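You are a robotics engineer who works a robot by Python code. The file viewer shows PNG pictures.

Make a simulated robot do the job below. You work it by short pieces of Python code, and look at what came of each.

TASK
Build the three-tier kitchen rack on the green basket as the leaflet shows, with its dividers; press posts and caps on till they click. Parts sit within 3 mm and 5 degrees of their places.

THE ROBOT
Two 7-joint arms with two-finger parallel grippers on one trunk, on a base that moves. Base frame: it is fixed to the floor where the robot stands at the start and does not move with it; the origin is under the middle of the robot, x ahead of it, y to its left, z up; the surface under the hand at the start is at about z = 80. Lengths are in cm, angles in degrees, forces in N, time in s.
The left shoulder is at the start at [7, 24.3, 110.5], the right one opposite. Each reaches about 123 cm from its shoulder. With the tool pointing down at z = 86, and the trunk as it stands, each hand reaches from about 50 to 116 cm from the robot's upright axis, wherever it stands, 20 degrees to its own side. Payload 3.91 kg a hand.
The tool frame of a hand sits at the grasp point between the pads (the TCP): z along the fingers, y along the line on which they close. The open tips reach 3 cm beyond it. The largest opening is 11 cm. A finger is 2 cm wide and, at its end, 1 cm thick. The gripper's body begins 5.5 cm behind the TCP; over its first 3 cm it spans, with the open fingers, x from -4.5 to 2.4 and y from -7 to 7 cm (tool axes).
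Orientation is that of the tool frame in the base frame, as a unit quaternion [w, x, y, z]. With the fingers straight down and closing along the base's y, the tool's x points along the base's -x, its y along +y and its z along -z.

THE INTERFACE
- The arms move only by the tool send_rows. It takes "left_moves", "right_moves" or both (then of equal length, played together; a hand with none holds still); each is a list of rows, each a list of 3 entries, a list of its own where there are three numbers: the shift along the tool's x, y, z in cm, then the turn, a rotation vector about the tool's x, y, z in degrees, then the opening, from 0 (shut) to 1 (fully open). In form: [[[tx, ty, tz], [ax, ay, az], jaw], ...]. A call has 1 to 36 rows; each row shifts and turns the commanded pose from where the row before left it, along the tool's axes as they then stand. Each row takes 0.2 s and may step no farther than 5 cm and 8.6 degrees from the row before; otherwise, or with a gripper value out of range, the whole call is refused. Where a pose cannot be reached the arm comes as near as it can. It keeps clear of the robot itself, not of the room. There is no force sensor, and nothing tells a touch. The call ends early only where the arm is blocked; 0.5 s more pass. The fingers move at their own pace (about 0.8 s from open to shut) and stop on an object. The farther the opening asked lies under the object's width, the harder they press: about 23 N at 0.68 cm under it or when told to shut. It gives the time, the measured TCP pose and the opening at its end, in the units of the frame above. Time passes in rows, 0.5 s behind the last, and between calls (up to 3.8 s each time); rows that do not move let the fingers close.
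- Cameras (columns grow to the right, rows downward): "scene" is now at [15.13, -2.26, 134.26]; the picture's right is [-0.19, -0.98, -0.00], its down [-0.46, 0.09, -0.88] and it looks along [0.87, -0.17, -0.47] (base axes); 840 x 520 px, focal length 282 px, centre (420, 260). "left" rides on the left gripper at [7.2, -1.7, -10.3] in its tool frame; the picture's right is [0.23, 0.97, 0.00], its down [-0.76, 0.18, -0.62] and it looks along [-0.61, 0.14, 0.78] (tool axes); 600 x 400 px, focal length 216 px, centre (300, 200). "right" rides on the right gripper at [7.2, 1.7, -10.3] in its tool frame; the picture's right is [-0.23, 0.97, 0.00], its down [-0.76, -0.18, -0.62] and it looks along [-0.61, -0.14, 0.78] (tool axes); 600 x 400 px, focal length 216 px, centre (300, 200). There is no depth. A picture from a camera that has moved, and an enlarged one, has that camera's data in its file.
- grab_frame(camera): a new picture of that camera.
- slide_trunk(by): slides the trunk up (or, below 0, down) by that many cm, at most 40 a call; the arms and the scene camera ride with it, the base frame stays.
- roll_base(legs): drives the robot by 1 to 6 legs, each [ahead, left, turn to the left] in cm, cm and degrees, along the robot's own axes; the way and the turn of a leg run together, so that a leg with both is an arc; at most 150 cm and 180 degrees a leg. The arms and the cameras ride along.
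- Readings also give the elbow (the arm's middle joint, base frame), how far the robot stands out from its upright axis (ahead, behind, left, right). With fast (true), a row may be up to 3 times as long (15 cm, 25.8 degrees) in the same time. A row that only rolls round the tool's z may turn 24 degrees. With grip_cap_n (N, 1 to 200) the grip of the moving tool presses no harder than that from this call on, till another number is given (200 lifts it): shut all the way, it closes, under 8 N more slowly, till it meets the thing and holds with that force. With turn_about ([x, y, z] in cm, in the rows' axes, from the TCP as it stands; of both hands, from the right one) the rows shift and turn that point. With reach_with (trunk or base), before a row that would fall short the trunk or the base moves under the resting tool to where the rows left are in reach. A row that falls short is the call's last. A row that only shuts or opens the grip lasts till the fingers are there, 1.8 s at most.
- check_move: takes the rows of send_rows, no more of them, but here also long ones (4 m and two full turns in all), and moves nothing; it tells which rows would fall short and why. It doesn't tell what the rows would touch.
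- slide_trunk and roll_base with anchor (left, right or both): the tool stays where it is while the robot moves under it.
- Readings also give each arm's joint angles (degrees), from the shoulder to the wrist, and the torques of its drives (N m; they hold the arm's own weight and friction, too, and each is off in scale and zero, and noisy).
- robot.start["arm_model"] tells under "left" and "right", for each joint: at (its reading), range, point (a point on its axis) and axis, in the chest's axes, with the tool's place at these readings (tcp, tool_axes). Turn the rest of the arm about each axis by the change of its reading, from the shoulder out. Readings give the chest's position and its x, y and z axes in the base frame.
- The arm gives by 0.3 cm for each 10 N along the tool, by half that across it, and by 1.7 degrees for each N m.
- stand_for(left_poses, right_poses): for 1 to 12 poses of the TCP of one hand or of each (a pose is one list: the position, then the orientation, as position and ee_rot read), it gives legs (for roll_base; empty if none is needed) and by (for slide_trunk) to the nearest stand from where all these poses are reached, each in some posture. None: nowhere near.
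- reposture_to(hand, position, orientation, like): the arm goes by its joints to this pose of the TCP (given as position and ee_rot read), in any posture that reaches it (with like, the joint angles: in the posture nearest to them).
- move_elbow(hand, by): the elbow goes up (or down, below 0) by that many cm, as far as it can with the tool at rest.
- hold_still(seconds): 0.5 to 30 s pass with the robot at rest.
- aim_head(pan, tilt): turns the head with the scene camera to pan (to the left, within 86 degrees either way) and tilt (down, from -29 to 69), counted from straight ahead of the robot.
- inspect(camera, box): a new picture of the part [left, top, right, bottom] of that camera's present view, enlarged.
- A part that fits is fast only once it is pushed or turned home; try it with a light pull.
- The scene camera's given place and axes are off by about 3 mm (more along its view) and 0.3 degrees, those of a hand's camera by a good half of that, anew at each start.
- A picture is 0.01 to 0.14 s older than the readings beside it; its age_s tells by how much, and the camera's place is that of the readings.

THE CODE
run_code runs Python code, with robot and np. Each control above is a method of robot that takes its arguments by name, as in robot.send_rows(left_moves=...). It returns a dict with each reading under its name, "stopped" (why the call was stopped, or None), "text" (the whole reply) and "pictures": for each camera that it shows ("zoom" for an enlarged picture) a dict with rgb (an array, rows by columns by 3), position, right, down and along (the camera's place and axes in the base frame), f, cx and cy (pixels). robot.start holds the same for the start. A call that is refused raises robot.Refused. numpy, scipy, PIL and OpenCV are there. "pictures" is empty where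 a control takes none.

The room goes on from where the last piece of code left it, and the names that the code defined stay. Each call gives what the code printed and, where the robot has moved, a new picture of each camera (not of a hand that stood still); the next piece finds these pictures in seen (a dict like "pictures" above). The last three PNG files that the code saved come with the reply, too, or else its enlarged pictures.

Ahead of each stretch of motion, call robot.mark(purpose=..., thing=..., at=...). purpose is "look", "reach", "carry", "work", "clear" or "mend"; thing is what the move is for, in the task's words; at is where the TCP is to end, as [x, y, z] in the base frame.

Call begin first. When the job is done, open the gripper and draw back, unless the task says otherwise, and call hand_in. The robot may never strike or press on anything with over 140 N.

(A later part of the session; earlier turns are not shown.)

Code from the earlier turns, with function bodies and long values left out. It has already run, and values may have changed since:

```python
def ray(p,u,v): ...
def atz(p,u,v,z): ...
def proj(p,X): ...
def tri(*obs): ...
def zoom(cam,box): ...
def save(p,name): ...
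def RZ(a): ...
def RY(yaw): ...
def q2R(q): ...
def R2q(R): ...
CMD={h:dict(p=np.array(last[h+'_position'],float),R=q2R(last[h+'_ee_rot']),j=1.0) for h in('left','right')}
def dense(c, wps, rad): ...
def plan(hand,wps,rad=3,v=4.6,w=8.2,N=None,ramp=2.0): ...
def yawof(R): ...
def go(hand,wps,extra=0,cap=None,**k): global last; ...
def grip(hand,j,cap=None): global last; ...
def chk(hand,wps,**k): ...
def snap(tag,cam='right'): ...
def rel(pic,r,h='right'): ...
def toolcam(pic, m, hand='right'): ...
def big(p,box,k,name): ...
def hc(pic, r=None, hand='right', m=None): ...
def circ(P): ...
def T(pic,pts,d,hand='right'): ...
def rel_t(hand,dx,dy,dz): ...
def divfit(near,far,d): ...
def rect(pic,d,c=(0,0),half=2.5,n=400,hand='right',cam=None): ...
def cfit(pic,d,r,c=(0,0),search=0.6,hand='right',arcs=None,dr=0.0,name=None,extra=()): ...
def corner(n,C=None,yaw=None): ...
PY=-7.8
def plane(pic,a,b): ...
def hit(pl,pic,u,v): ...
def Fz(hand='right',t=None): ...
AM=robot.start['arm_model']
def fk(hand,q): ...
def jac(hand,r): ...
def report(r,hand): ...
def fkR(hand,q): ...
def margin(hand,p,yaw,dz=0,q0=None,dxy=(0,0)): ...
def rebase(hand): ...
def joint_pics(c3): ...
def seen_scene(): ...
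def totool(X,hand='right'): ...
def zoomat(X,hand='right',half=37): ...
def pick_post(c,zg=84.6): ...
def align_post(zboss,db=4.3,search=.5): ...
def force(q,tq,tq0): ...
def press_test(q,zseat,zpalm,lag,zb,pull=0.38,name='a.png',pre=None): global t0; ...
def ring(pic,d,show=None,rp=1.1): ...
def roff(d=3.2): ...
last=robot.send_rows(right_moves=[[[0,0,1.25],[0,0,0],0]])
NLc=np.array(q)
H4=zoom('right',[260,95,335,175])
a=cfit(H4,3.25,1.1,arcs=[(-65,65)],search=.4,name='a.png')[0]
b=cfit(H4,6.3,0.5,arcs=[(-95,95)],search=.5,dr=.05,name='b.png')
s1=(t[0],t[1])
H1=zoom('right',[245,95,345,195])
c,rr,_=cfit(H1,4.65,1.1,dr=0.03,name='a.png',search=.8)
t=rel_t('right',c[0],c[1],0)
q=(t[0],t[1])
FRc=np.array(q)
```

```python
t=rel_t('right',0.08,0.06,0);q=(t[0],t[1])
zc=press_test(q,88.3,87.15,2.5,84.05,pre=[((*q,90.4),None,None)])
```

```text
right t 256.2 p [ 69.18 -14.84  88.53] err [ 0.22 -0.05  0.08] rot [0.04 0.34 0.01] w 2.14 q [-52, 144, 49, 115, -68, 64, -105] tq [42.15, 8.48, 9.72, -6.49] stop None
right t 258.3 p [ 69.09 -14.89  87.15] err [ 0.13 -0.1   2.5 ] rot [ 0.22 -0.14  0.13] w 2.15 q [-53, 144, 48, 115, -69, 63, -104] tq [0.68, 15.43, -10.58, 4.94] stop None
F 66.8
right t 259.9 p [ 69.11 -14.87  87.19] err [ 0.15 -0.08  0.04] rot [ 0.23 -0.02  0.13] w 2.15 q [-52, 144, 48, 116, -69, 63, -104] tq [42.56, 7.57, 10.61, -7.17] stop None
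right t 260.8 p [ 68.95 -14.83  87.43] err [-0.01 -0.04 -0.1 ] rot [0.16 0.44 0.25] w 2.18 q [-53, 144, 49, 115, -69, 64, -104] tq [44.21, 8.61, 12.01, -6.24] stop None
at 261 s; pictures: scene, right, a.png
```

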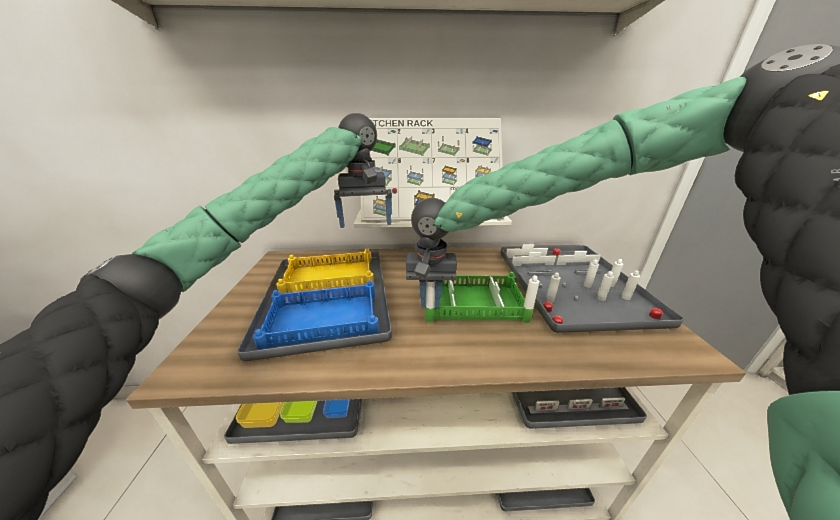

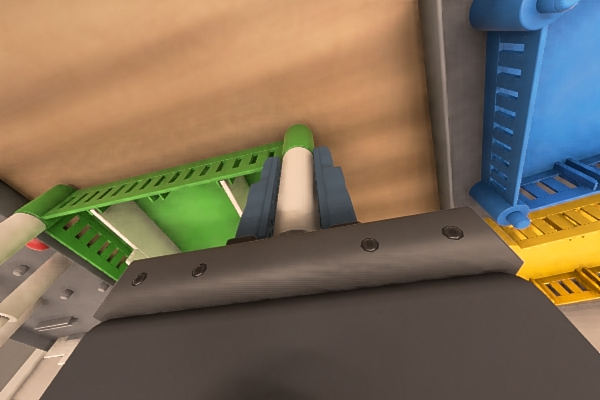

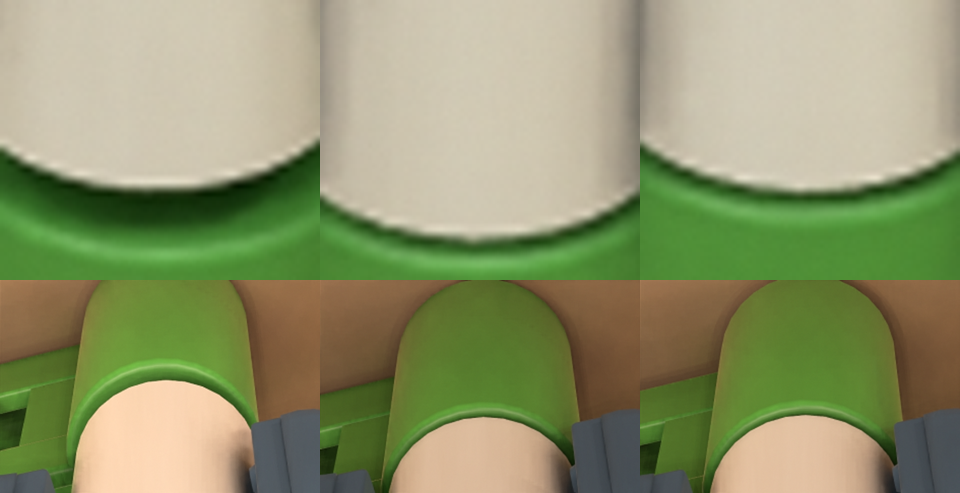

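```python
NLc=np.array(q)
r=go('right',[((*q,zc+0.05),None,None)],v=0.4,rad=0)
robot.mark(purpose='clear',thing='post',at=[*q,97])
r=grip('right',0.32)
q=(83.75,-17.75)
robot.mark(purpose='mend',thing='post',at=[*q,88.4])
r=go('right',[((*NLc,97.0),None,.36),((*q,96.9),-9,.38),((*q,96.0),None,.38)],rad=[1.0,0.5])
H1=zoom('right',[245,95,345,195])
c,rr,_=cfit(H1,4.65,1.1,dr=0.03,name='a.png',search=.8);print(c,rr)
```

```text
right t 261.7 p [ 69.1  -14.81  87.31] err [ 0.14 -0.02  0.11] rot [0.02 0.23 0.01] w 2.18 q [-53, 144, 49, 116, -69, 64, -104] tq [44.97, 8.58, 9.45, -4.62] stop None
right t 262.4 p [ 69.14 -14.83  87.31] err [ 0.18 -0.04  0.11] rot [0.02 0.23 0.01] w 3.59 q [-53, 144, 49, 116, -69, 64, -104] tq [41.82, 8.85, 11.94, -4.77] stop None
right t 264.5 p [ 83.86 -17.72  96.18] err [0.11 0.03 0.18] rot [ 0.    0.   -0.18] w 4.0 q [-58, 146, 57, 93, -64, 76, -123] tq [48.13, 7.36, 11.31, -7.23] stop None
[ 0.21 -0.04] 1.1
at 264 s; pictures: scene, right, a.png
```

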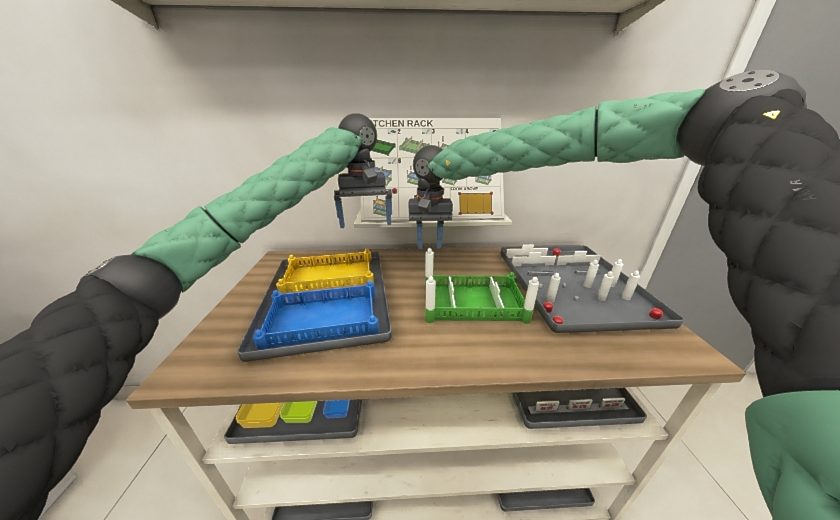

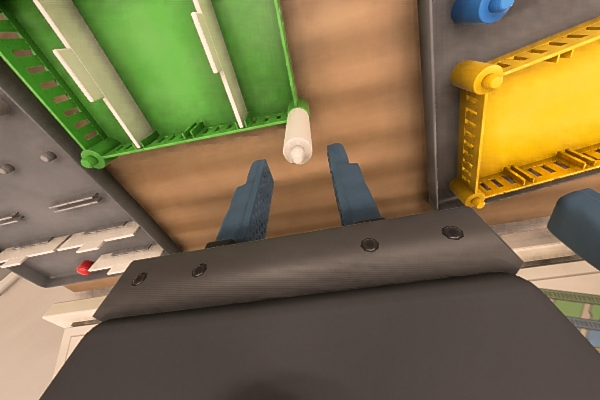

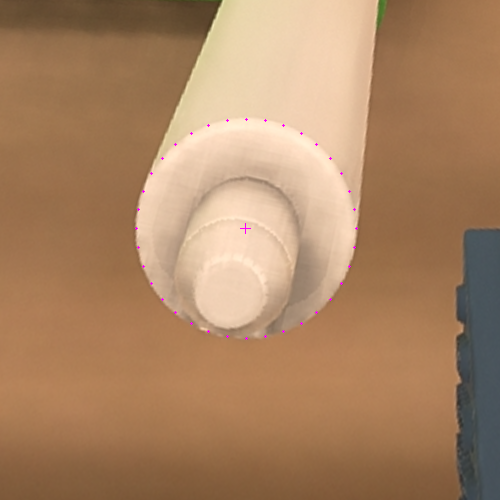

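```python
t=rel_t('right',c[0],c[1],0);q=(t[0],t[1]);FLc=np.array(q);C3d=(q[0],q[1],84.05)
r=go('right',[((*q,93),None,.3),((*q,89.3),None,.25)],v=3)
r=grip('right',0,cap=3)
r=go('right',[((*q,89.75),None,None)],v=0.5,rad=0)
im2,s,h=joint_pics(C3d);save(im2,'a.png')
```

```text
right t 266.0 p [ 83.65 -17.89  89.26] err [ 0.12 -0.14 -0.04] rot [ 0.12  0.11 -0.06] w 3.0 q [-61, 146, 55, 95, -67, 72, -121] tq [49.53, 7.29, 12.64, -7.98] stop None
right t 267.4 p [ 83.66 -17.87  89.28] err [ 0.13 -0.12 -0.02] rot [ 0.01  0.11 -0.06] w 2.18 q [-61, 146, 55, 95, -67, 72, -121] tq [50.62, 7.78, 12.37, -6.42] stop None
right t 268.2 p [ 83.6  -17.84  89.66] err [ 0.07 -0.09 -0.09] rot [-0.11  0.12 -0.06] w 2.18 q [-61, 146, 55, 94, -67, 72, -121] tq [49.82, 8.28, 13.25, -6.75] stop None
at 268 s; pictures: scene, right, a.png
```

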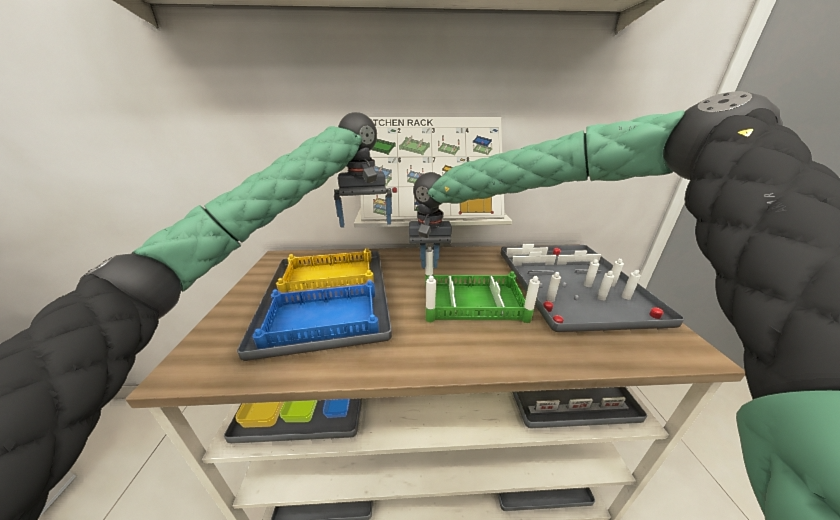

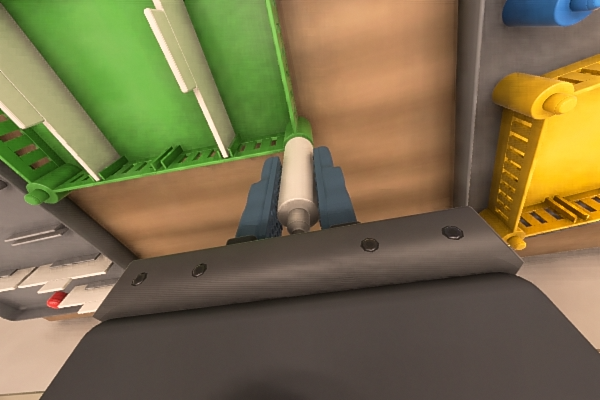

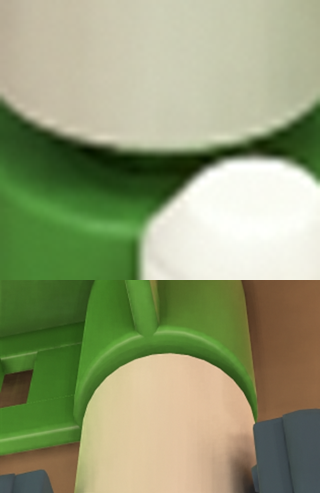

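```python
s5=(76.72,-49.87)
robot.mark(purpose='mend',thing='post',at=[*s5,85.8])
r=go('right',[((*q,93.0),None,None),((*s5,92.8),PY,None),((*s5,88.7),None,None)],rad=[1.2,2],cap=200)
H4=zoom('right',[260,95,335,175])
a=cfit(H4,5.3,1.1,arcs=[(-65,65)],search=.4,name='a.png')[0];b=cfit(H4,8.4,0.5,arcs=[(-95,95)],search=.4,dr=.02,name='b.png');print(a,b[:2])
```

```text
right t 270.9 p [ 76.84 -49.91  88.66] err [ 0.12 -0.04 -0.04] rot [-0.21  0.24 -0.11] w 2.1 q [-51, 120, 43, 99, -74, 77, -143] tq [36.7, 20.77, 12.44, -4.22] stop None
[-0.02 -0.01] (array([0.03, 0.01]), np.float64(0.52))
at 271 s; pictures: scene, right, a.png, b.png
```

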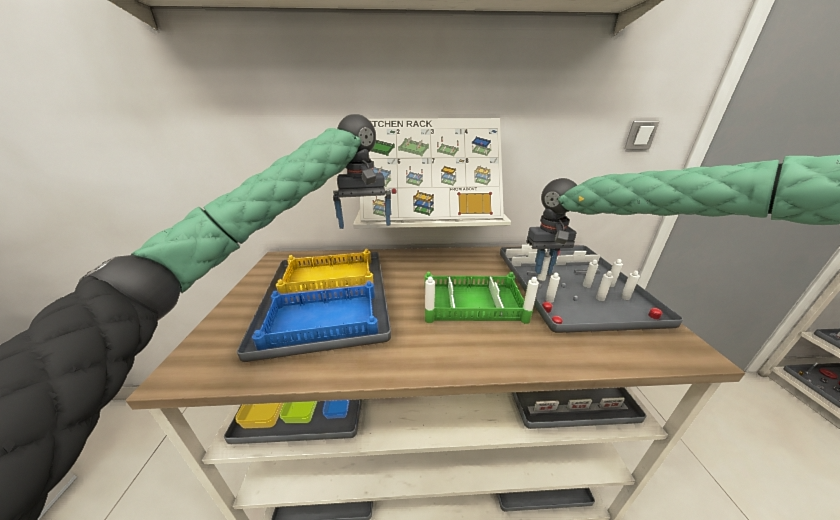

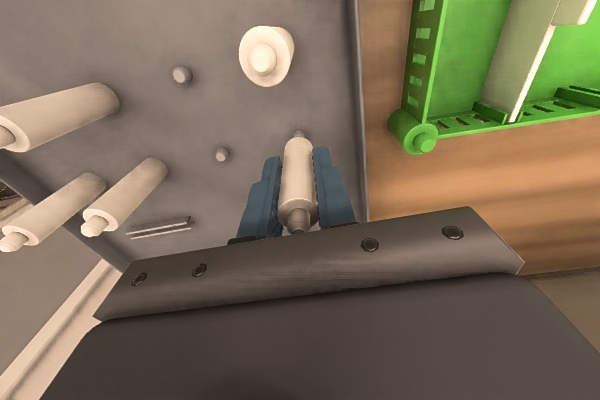

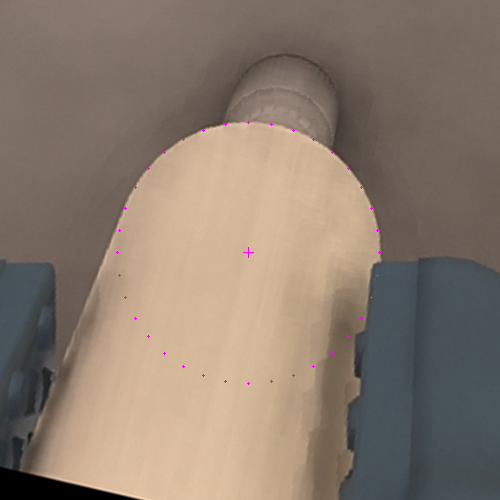

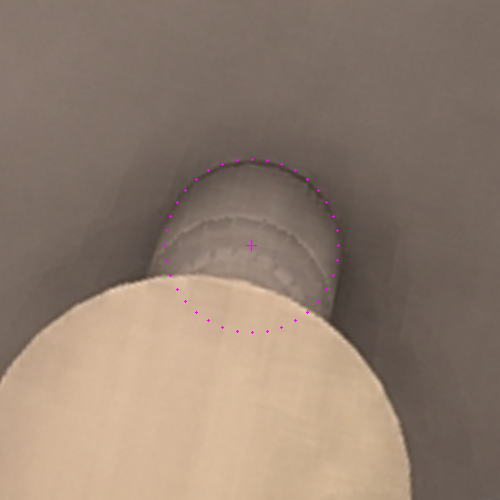

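```python
r=robot.grab_frame(camera='scene');S=r['pictures']['scene'];save(S,'a.png')
r=robot.grab_frame(camera='right');H=r['pictures']['right'];save(H,'b.png')
r=robot.grab_frame(camera='left');HL=r['pictures']['left'];save(HL,'c.png')
print({k:v for k,v in last.items() if k not in('pictures','text')})
```

```text
{'stopped': None, 'clock': 270.9, 'left_position': [86.52, -0.98, 102.64], 'left_ee_rot': [-0.001, 0.001, 1.0, 0.002], 'left_gripper_width': 11.0, 'left_joint angles': [86.7, 16.9, -62.3, 80.0, 81.1, -115.4, 60.3], 'left_joint torques': [54.63, -2.04, 18.66, 3.9, 0.07, 0.02, 0.46], 'left_elbow': [59.67, 37.04, 101.57], 'right_position': [76.84, -49.91, 88.66], 'right_ee_rot': [-0.002, 0.069, 0.998, -0.002], 'right_gripper_width': 2.1, 'right_joint angles': [-50.7, 119.8, 43.4, 98.7, -73.7, 76.6, -143.1], 'right_joint torques': [36.7, 20.77, 12.44, -4.22, -0.16, -0.02, -0.44], 'right_elbow': [31.14, -69.82, 119.07], "right joints allow a turn about the tool's z of": [330.0, -30.0], 'trunk travel left (down, up)': [-47.2, 46.8], 'robot x, y, heading': [-0.14, -0.39, -0.1], 'stands out': [92.9, 27.0, 46.2, 79.9], 'chest position': [1.13, -0.33, 102.8], 'chest axes': [[0.9999, -0.0003, -0.0105], [0.0003, 1.0, 0.0033], [0.0105, -0.0033, 0.9999]], 'head pan, tilt': [-10.9, 27.4]}
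at 271 s; pictures: a.png, b.png, c.png
```

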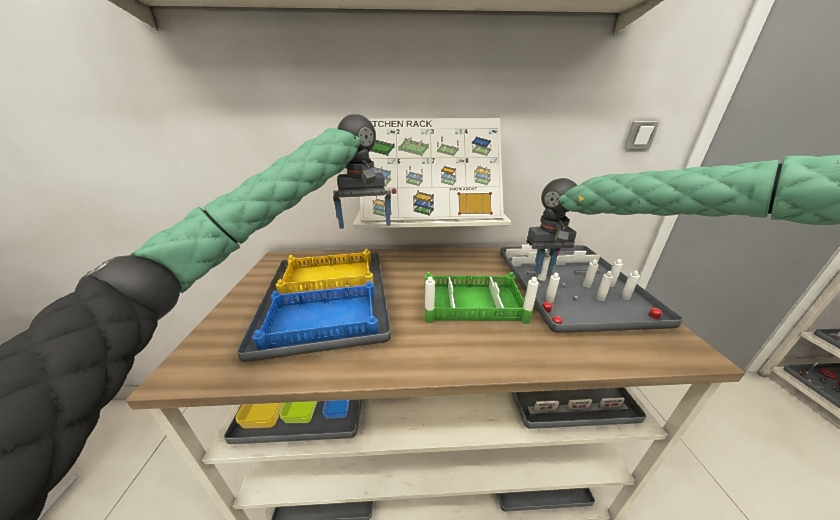

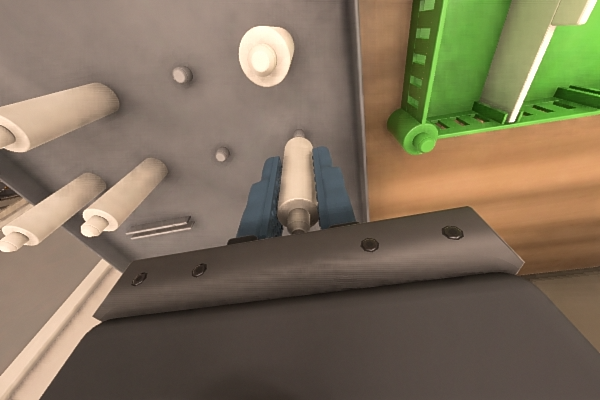

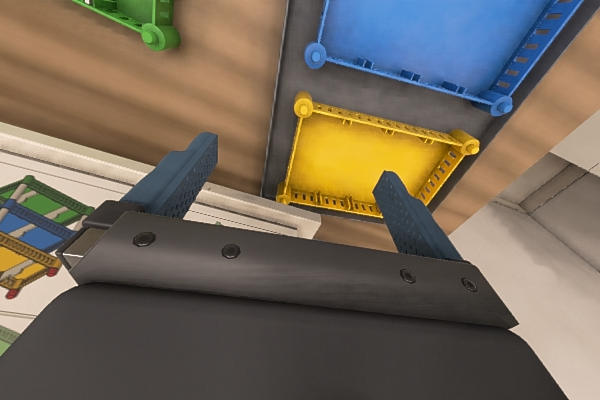

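```python
p=CMD['right']['p'].copy()
robot.mark(purpose='mend',thing='post',at=[p[0],p[1],85.75])
go('right',[((p[0],p[1],85.75),None,None)],v=1.2,rad=0)
H=zoom('right',[245,95,345,195]);save(H,'a.png')
grip('right',0.32)
robot.mark(purpose='reach',thing='post',at=[74.05,-71.3,92.8])
go('right',[((p[0],p[1],93.5),None,.36),((74.05,-71.3,93.5),PY,.42),((74.05,-71.3,92.8),PY,.42)],rad=2.0)
c,_,_=cfit(zoom('right',[245,95,345,195]),5.0,1.1,dr=.03,name='b.png');print(c)
```

```text
right t 272.4 p [ 76.7  -49.98  85.7 ] err [-0.02 -0.11 -0.05] rot [-0.1   0.24 -0.11] w 2.1 q [-50, 121, 39, 99, -73, 72, -143] tq [36.77, 22.7, 13.81, -4.58] stop None
right t 272.9 p [ 76.75 -49.96  85.67] err [ 0.03 -0.09 -0.08] rot [-0.1   0.24 -0.11] w 3.51 q [-50, 121, 39, 99, -73, 72, -144] tq [37.81, 22.19, 13.0, -5.58] stop None
right t 275.5 p [ 74.11 -71.43  92.78] err [ 0.06 -0.13 -0.02] rot [ 0.11 -0.01  0.  ] w 4.62 q [-42, 111, 37, 85, -74, 84, -164] tq [30.42, 32.39, 13.82, -3.21] stop None
[ 0.39 -0.04]
at 275 s; pictures: scene, right, a.png, b.png
```

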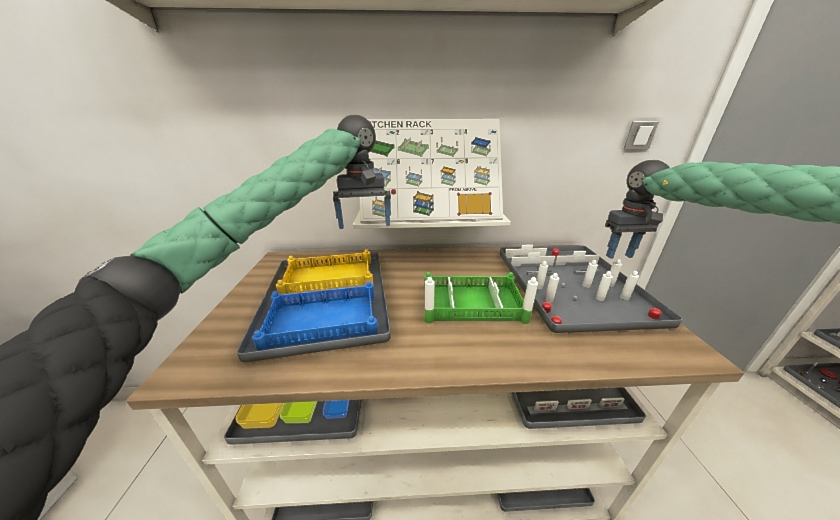

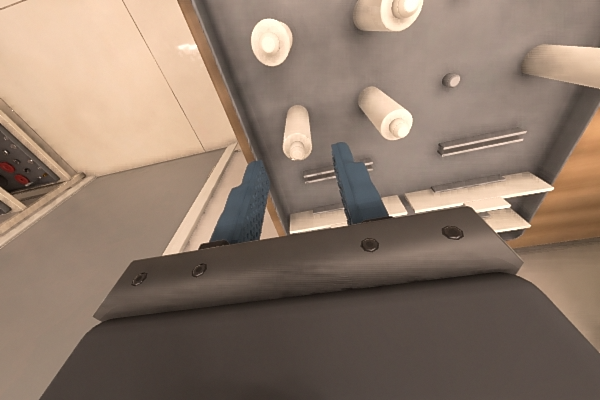

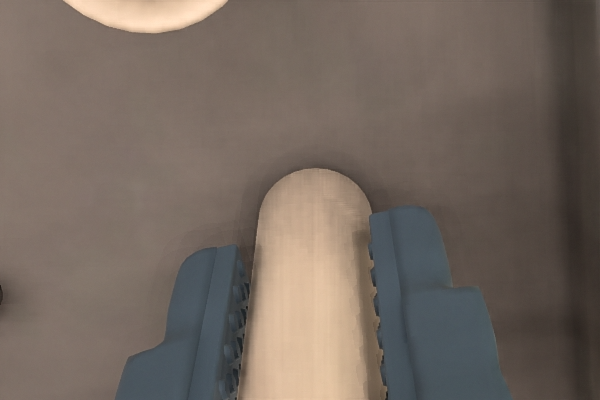

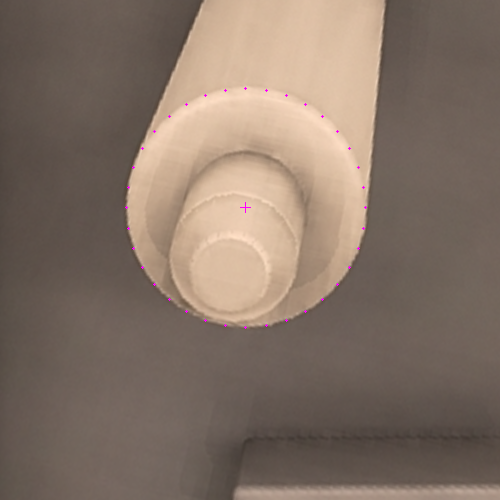

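```python
t=rel_t('right',c[0],c[1],0);robot.mark(purpose='reach',thing='post',at=[t[0],t[1],84.6])
t=pick_post(c)
print(FRc,FLc)
robot.mark(purpose='carry',thing='post',at=[*FRc[:2],91.2])
go('right',[((t[0],t[1],95.2),None,None),((FRc[0],FRc[1],95.2),None,None),((FRc[0],FRc[1],91.2),None,None)],rad=2.5)
o=align_post(84.0)
```

```text
right t 277.5 p [ 73.57 -71.27  84.77] err [-0.09  0.01  0.17] rot [-0.32  0.37  0.  ] w 3.32 q [-46, 110, 34, 87, -76, 78, -164] tq [31.85, 30.04, 12.99, -3.77] stop None
right t 278.3 p [ 73.62 -71.24  84.75] err [-0.04  0.04  0.15] rot [-0.21  0.36  0.  ] w 2.13 q [-46, 110, 35, 87, -76, 78, -164] tq [32.32, 29.36, 12.95, -3.03] stop None
[ 79.21 -41.41] [ 83.53 -17.75]
right t 281.2 p [ 79.35 -41.51  91.28] err [ 0.14 -0.1   0.08] rot [-0.1   0.24  0.  ] w 2.12 q [-49, 129, 42, 98, -68, 73, -139] tq [41.43, 19.78, 12.85, -7.22] stop None
[-0.02  0.  ] [0.44 0.18] [0.46 0.18]
at 281 s; pictures: scene, right, a.png, b.png
```

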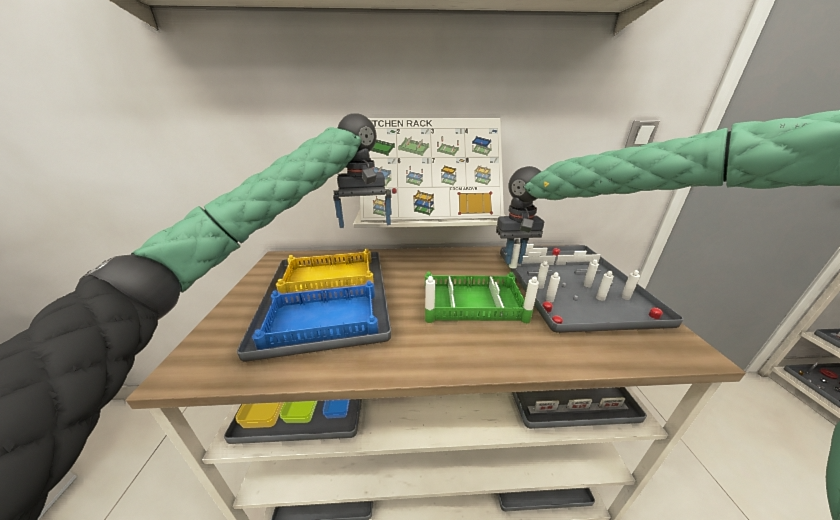

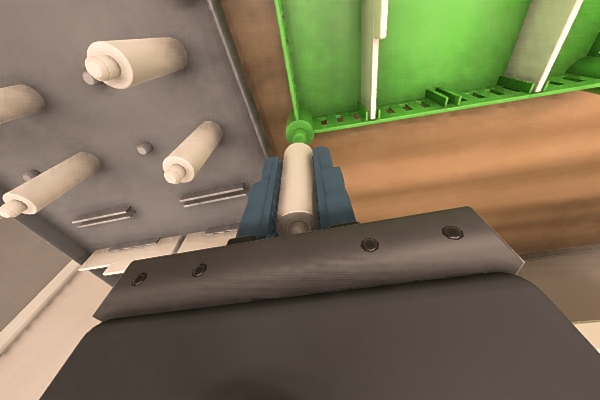

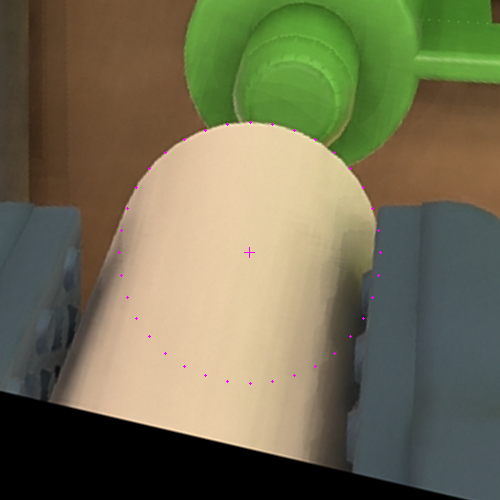

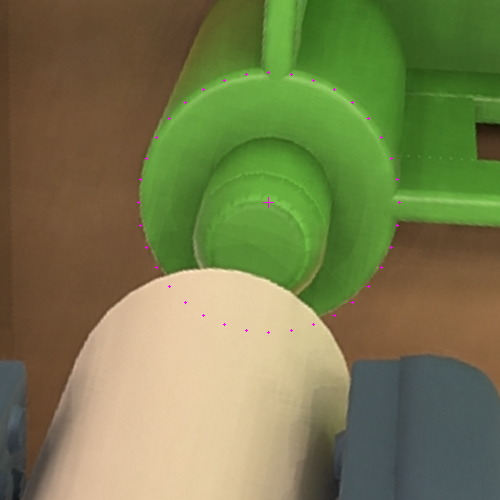

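```python
t=rel_t('right',o[0],o[1],0);q=t[:2].copy();FRc=q.copy()
robot.mark(purpose='carry',thing='post',at=[*q,88.3])
zc=press_test(q,88.3,87.15,2.4,84.05,pre=[((*q,90.4),None,None)])
```

```text
right t 282.6 p [ 78.93 -41.35  88.62] err [ 0.15 -0.17  0.17] rot [-0.1   0.24  0.  ] w 2.12 q [-51, 128, 42, 100, -69, 72, -138] tq [40.1, 18.31, 12.42, -6.29] stop None
right t 284.6 p [ 79.08 -41.25  87.76] err [ 0.3  -0.07  3.01] rot [-0.13 -0.22  0.  ] w 2.14 q [-51, 129, 41, 100, -70, 70, -138] tq [41.7, 18.07, 13.4, -4.61] stop stopped in row 8 (right hand): the arm was blocked; the commanded pose is now the measured one
  !! stopped in row 8 (right hand): the arm was blocked; the commanded pose is now the measured one
clock: 284.6
left_position: [86.64, -1.1, 102.52]
left_ee_rot: [-0.001, 0.0, 1.0, 0.002]
left_gripper_width: 11.0
left_joint angles: [86.8, 16.7, -62.3, 79.9, 81.1, -115.5, 60.3]
left_joint torques: [54.43, -1.17, 18.91, 3.12, 0.12, -0.01, 0.38]
left_elbow: [59.84, 36.66, 101.3]
right_position: [79.08, -41.25, 87.76]
right_ee_rot: [0.002, 0.068, 0.998, -0.001]
right_gripper_width: 2.14
right_joint angles: [-51.1, 128.6, 41.1, 99.5, -69.5, 70.5, -137.6]
right_joint torques: [41.7, 18.07, 13.4, -4.61, -0.33, 0.36, -0.44]
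right_elbow: [36.75, -64.85, 122.78]
right joints allow a turn about the tool's z of: [320.0, -30.0]
trunk travel left (down, up): [-47.2, 46.8]
robot x, y, heading: [-0.13, -0.39, -0.1]
stands out: [93.0, 27.0, 46.1, 75.3]
chest position: [1.14, -0.34, 102.51]
chest axes: [[0.9999, 0.0005, -0.0113], [-0.0004, 1.0, 0.003], [0.0113, -0.003, 0.9999]]
head pan, tilt: [-10.9, 27.4]
stopped in row 8 (right hand): the arm was blocked; the commanded pose is now the measured one
F -2.2
at 285 s; pictures: scene, right, 643_zoom.png, 644_zoom.png
```

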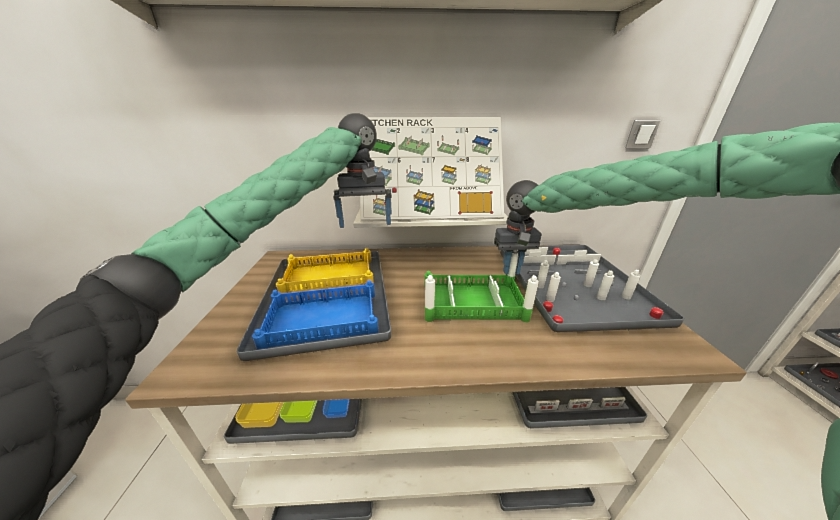

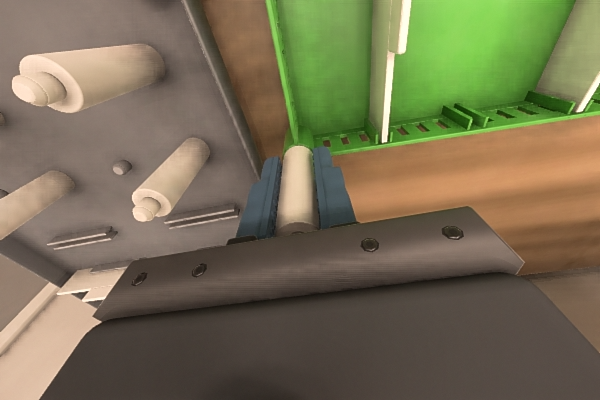

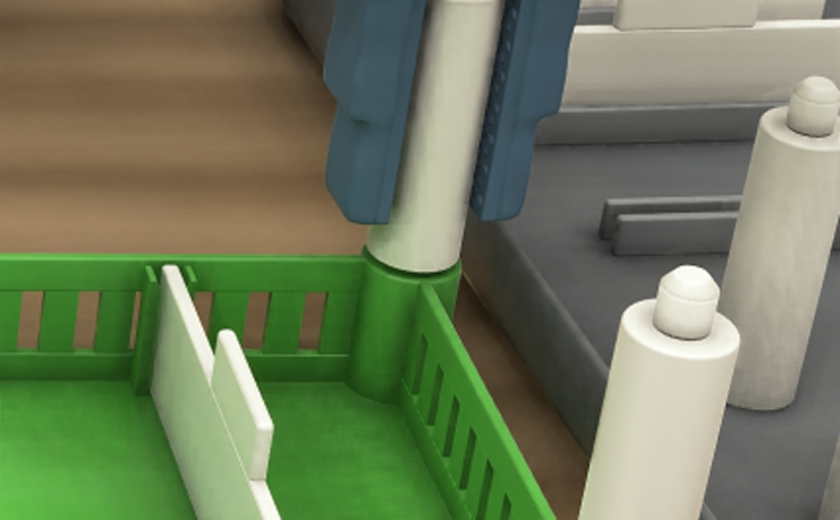

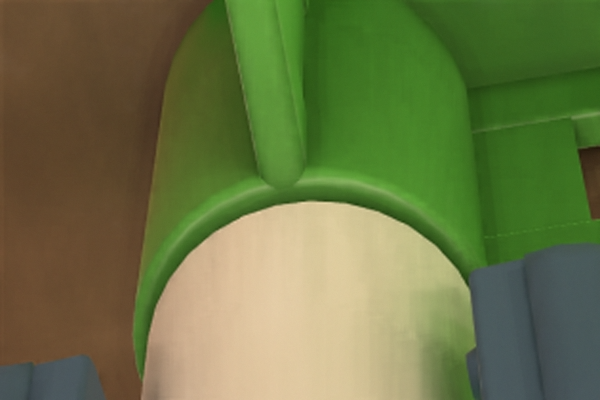

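```python
CMD['right']['p']=np.array(last['right_position'],float);CMD['right']['R']=q2R(last['right_ee_rot'])
im,s,h=joint_pics((q[0],q[1],84.05));save(s,'a.png');save(h,'b.png')
save(zoom('right',[245,130,345,250]),'c.png')
```

```text
at 285 s; pictures: a.png, b.png, c.png
```

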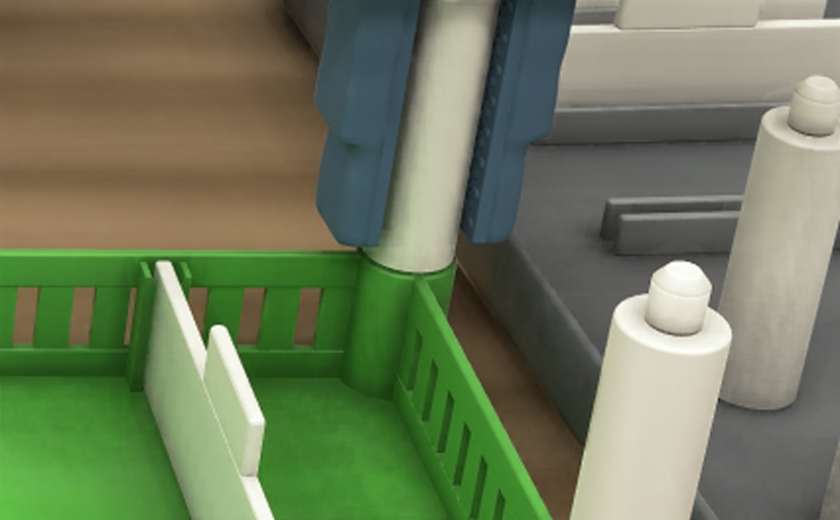

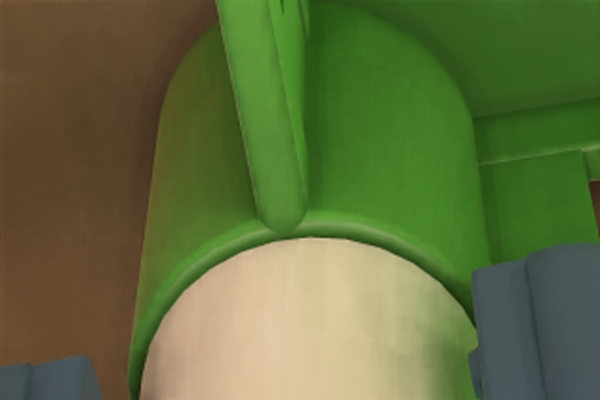

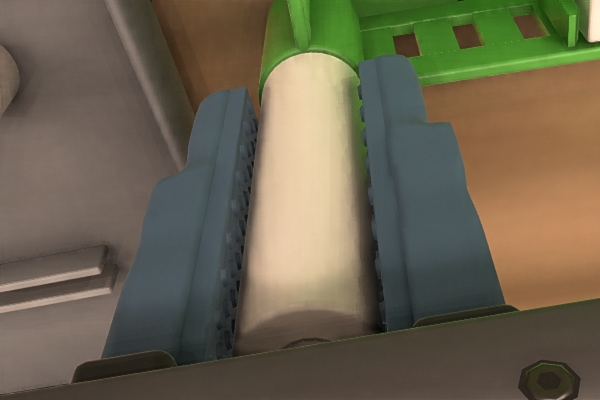

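```python
p=CMD['right']['p'].copy();zc=p[2];q=p[:2].copy()
im0,s,h=joint_pics((q[0],q[1],84.05))
robot.mark(purpose='work',thing='post',at=[*q,zc+.4])
go('right',[((*q,zc+0.4),None,None)],v=0.4,rad=0,cap=3)
im2,s,h=joint_pics((q[0],q[1],84.05));save(np.hstack([im0,im2]),'a.png');save(s,'b.png')
```

```text
right t 285.6 p [ 79.06 -41.32  88.16] err [-0.02 -0.07 -0.  ] rot [-0.34  0.02 -0.  ] w 2.18 q [-51, 129, 41, 100, -70, 71, -137] tq [42.89, 19.26, 13.68, -7.65] stop None
at 286 s; pictures: scene, right, a.png, b.png
```

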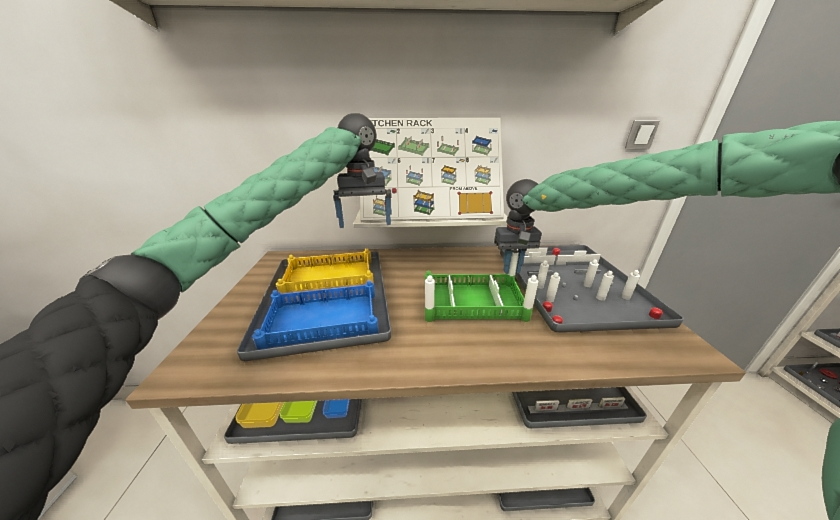

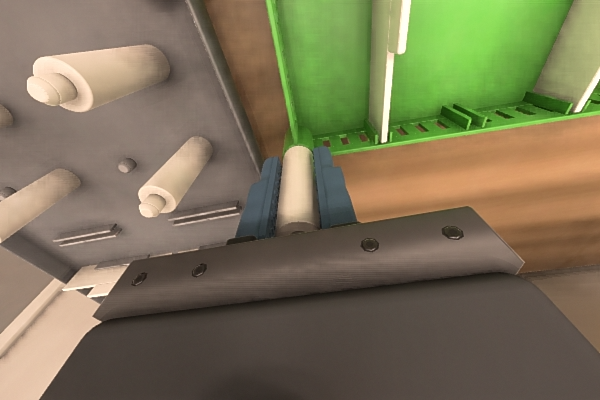

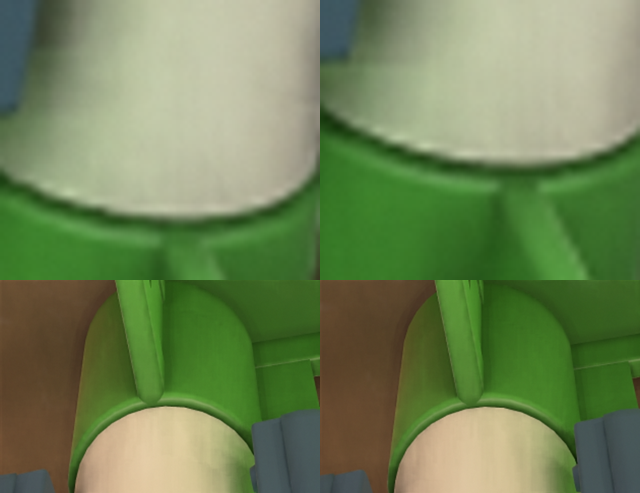

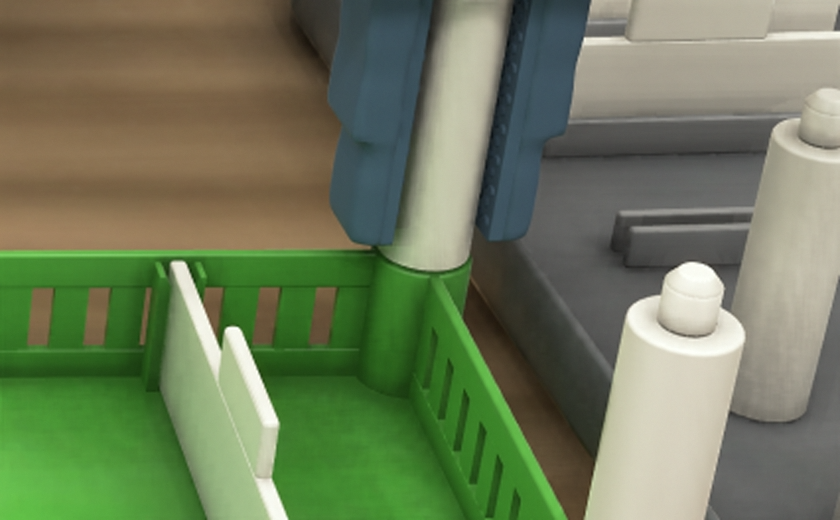

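```python
FRc=q.copy()
robot.mark(purpose='clear',thing='post',at=[*q,96.6])
go('right',[((*q,zc+0.03),None,None)],v=0.5,rad=0)
grip('right',0.32,cap=200)
robot.mark(purpose='reach',thing='post',at=[74.65,-64.2,92.8])
go('right',[((*q,97.0),None,.36),((q[0]-1,q[1]-5,97.0),PY,.42),((74.65,-64.2,94.5),PY,.42),((74.65,-64.2,92.8),PY,.42)],rad=1.2)
c,_,_=cfit(zoom('right',[245,95,345,195]),5.0,1.1,dr=.03,name='b.png');print(c)
```

```text
right t 286.5 p [ 78.96 -41.29  87.9 ] err [-0.12 -0.04  0.11] rot [ 0.01  0.11 -0.  ] w 2.17 q [-51, 129, 41, 100, -69, 70, -138] tq [42.23, 18.72, 14.67, -5.61] stop None
right t 287.8 p [ 78.95 -41.26  87.89] err [-0.13 -0.01  0.1 ] rot [0.13 0.22 0.  ] w 3.58 q [-51, 129, 41, 99, -69, 70, -138] tq [40.37, 17.35, 12.36, -5.14] stop None
right t 290.3 p [ 74.73 -64.32  92.77] err [ 0.08 -0.12 -0.03] rot [0.01 0.11 0.  ] w 4.57 q [-41, 113, 36, 91, -73, 82, -157] tq [32.45, 30.23, 15.09, -4.25] stop None
[-0.05  0.14]
at 290 s; pictures: scene, right, b.png
```

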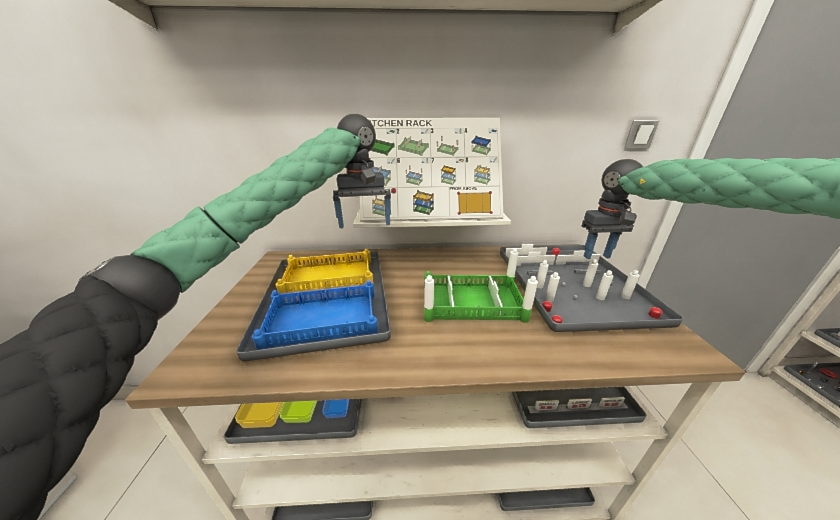

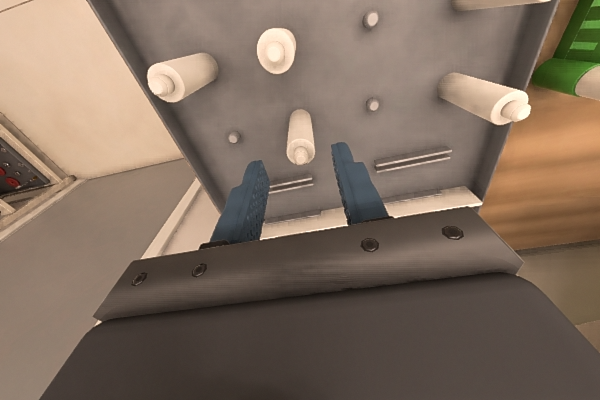

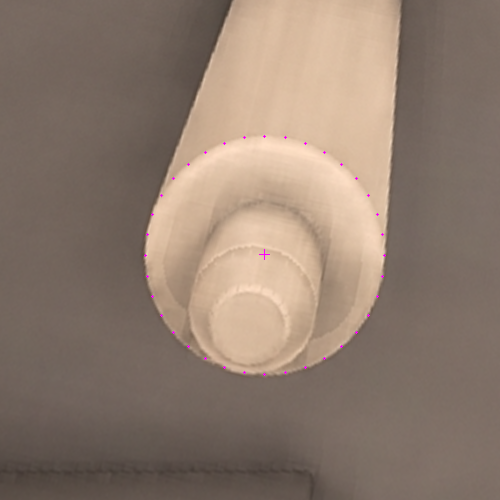

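```python
t=rel_t('right',c[0],c[1],0);robot.mark(purpose='reach',thing='post',at=[t[0],t[1],84.6])
t=pick_post(c)
FLc=np.array([83.45,-17.65])
robot.mark(purpose='carry',thing='post',at=[*FLc,91.2])
go('right',[((t[0],t[1],95.5),None,None),((73.5,-46,98),None,None),((75,-35,98),None,None),((*FLc,94),None,None),((*FLc,91.2),None,None)],rad=2.5)
o=align_post(84.0,search=.6)
```

```text
right t 291.7 p [ 74.66 -64.02  84.51] err [-0.06  0.05 -0.09] rot [0.25 0.33 0.  ] w 3.27 q [-47, 113, 35, 92, -75, 75, -157] tq [32.93, 27.73, 14.03, -5.02] stop None
right t 292.3 p [ 74.68 -64.07  84.58] err [-0.04  0.   -0.02] rot [0.25 0.33 0.  ] w 2.14 q [-47, 113, 35, 92, -75, 75, -157] tq [32.86, 27.34, 12.39, -3.76] stop None
right t 296.0 p [ 83.36 -17.64  91.26] err [-0.09  0.01  0.06] rot [-0.11  0.12  0.12] w 2.14 q [-60, 146, 55, 95, -66, 73, -123] tq [49.96, 8.18, 12.06, -6.82] stop None
[-0.22 -0.01] [-0.44 -0.  ] [-0.21  0.01]
at 296 s; pictures: scene, right, a.png, b.png
```

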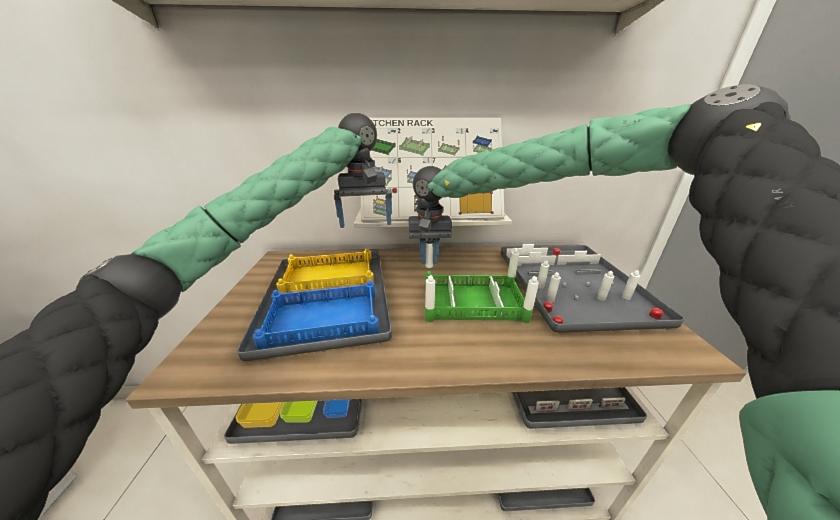

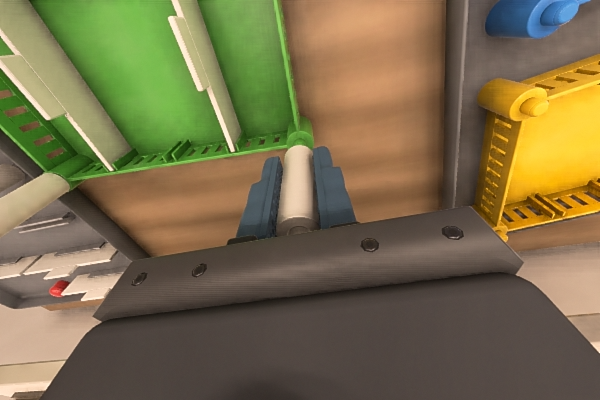

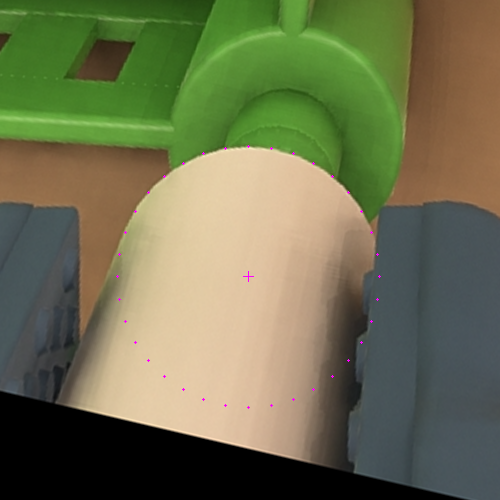

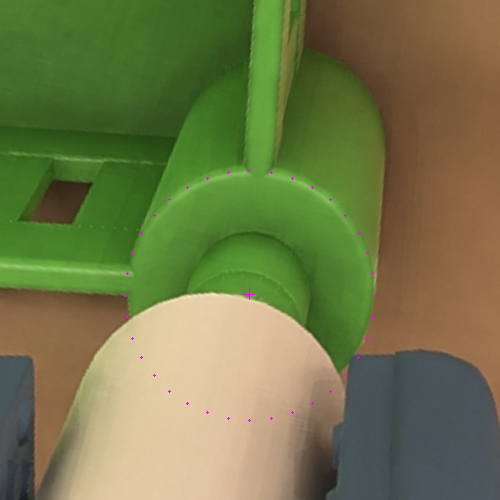

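```python
t=rel_t('right',-0.27,o[1],0);q=t[:2].copy();FLc=q.copy()
robot.mark(purpose='carry',thing='post',at=[*q,88.1])
zc=press_test(q,88.15,88.1,1.45,84.05,pre=[((*q,90.4),None,None)])
```

```text
right t 297.6 p [ 83.76 -17.74  88.24] err [ 0.04 -0.07 -0.06] rot [-0.11  0.12  0.  ] w 2.14 q [-62, 146, 55, 95, -68, 71, -122] tq [50.2, 5.67, 12.07, -5.58] stop None
right t 299.1 p [ 83.6  -17.55  88.05] err [-0.12  0.12  1.4 ] rot [-0.01 -0.11  0.  ] w 2.17 q [-63, 146, 56, 94, -68, 71, -122] tq [25.39, 8.2, -0.03, -1.84] stop None
F 32.4
right t 300.1 p [ 83.75 -17.51  88.1 ] err [0.03 0.16 0.05] rot [-0.12 -0.11 -0.11] w 2.13 q [-62, 146, 55, 95, -68, 71, -122] tq [49.46, 8.85, 13.35, -4.71] stop None
right t 301.0 p [ 83.53 -17.55  88.34] err [-0.19  0.12 -0.09] rot [ 0.21 -0.24  0.12] w 2.2 q [-62, 146, 55, 95, -68, 71, -122] tq [51.79, 6.07, 14.64, -5.98] stop None
at 301 s; pictures: scene, right, a.png
```

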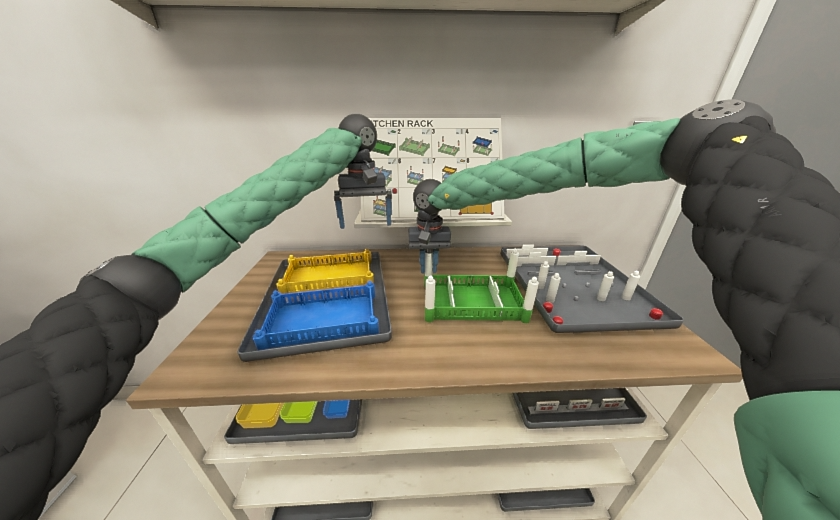

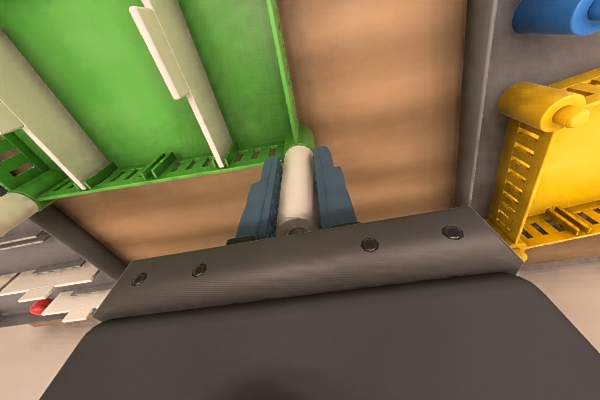

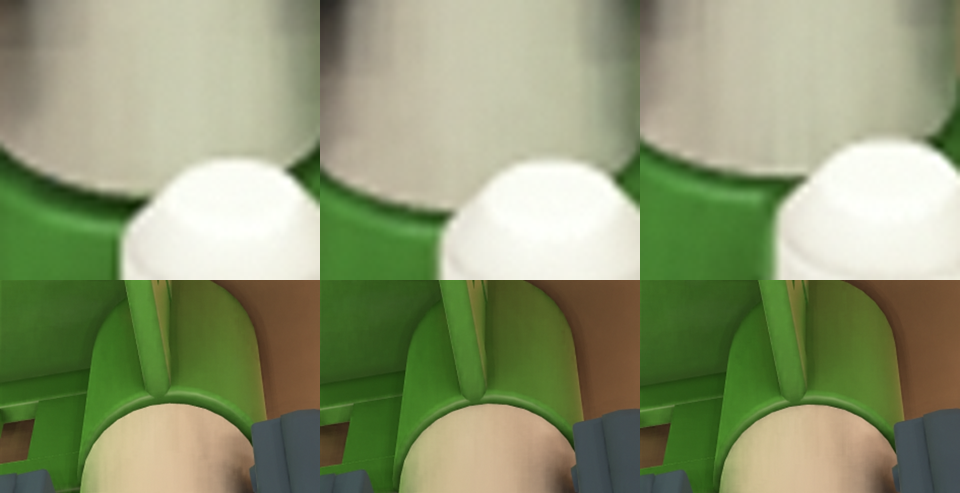

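```python
robot.mark(purpose='clear',thing='post',at=[76,-52,100])
go('right',[((*q,zc+0.05),None,None)],v=0.5,rad=0)
grip('right',0.32,cap=200)
go('right',[((*q,96.5),None,.32),((80,-25,99.5),None,.32),((76,-52,100),PY,.32)],rad=2)
print(AM['left']['range'],AM['right']['range'])
S=seen_scene();
```

```text
right t 301.7 p [ 83.61 -17.68  88.16] err [-0.11 -0.01  0.06] rot [ 0.    0.   -0.11] w 2.19 q [-62, 146, 55, 95, -68, 71, -122] tq [50.22, 5.69, 12.06, -8.92] stop None
right t 302.3 p [ 83.65 -17.7   88.29] err [-0.07 -0.03  0.19] rot [ 0.12  0.11 -0.11] w 3.59 q [-62, 146, 55, 95, -68, 71, -122] tq [49.28, 6.61, 11.6, -6.38] stop None
right t 305.1 p [ 75.98 -51.91 100.15] err [-0.02  0.09  0.15] rot [ 0.11 -0.01 -0.11] w 3.59 q [-47, 117, 51, 96, -72, 88, -145] tq [33.43, 25.2, 12.69, -4.86] stop None
[[-66.0, 170.0], [-23.0, 147.0], [-147.0, 147.0], [2.0, 144.0], [-164.0, 164.0], [-115.0, 115.0], [-172.0, 172.0]] [[-66.0, 170.0], [-23.0, 147.0], [-147.0, 147.0], [2.0, 144.0], [-164.0, 164.0], [-115.0, 115.0], [-172.0, 172.0]]
at 305 s; pictures: scene, right
```

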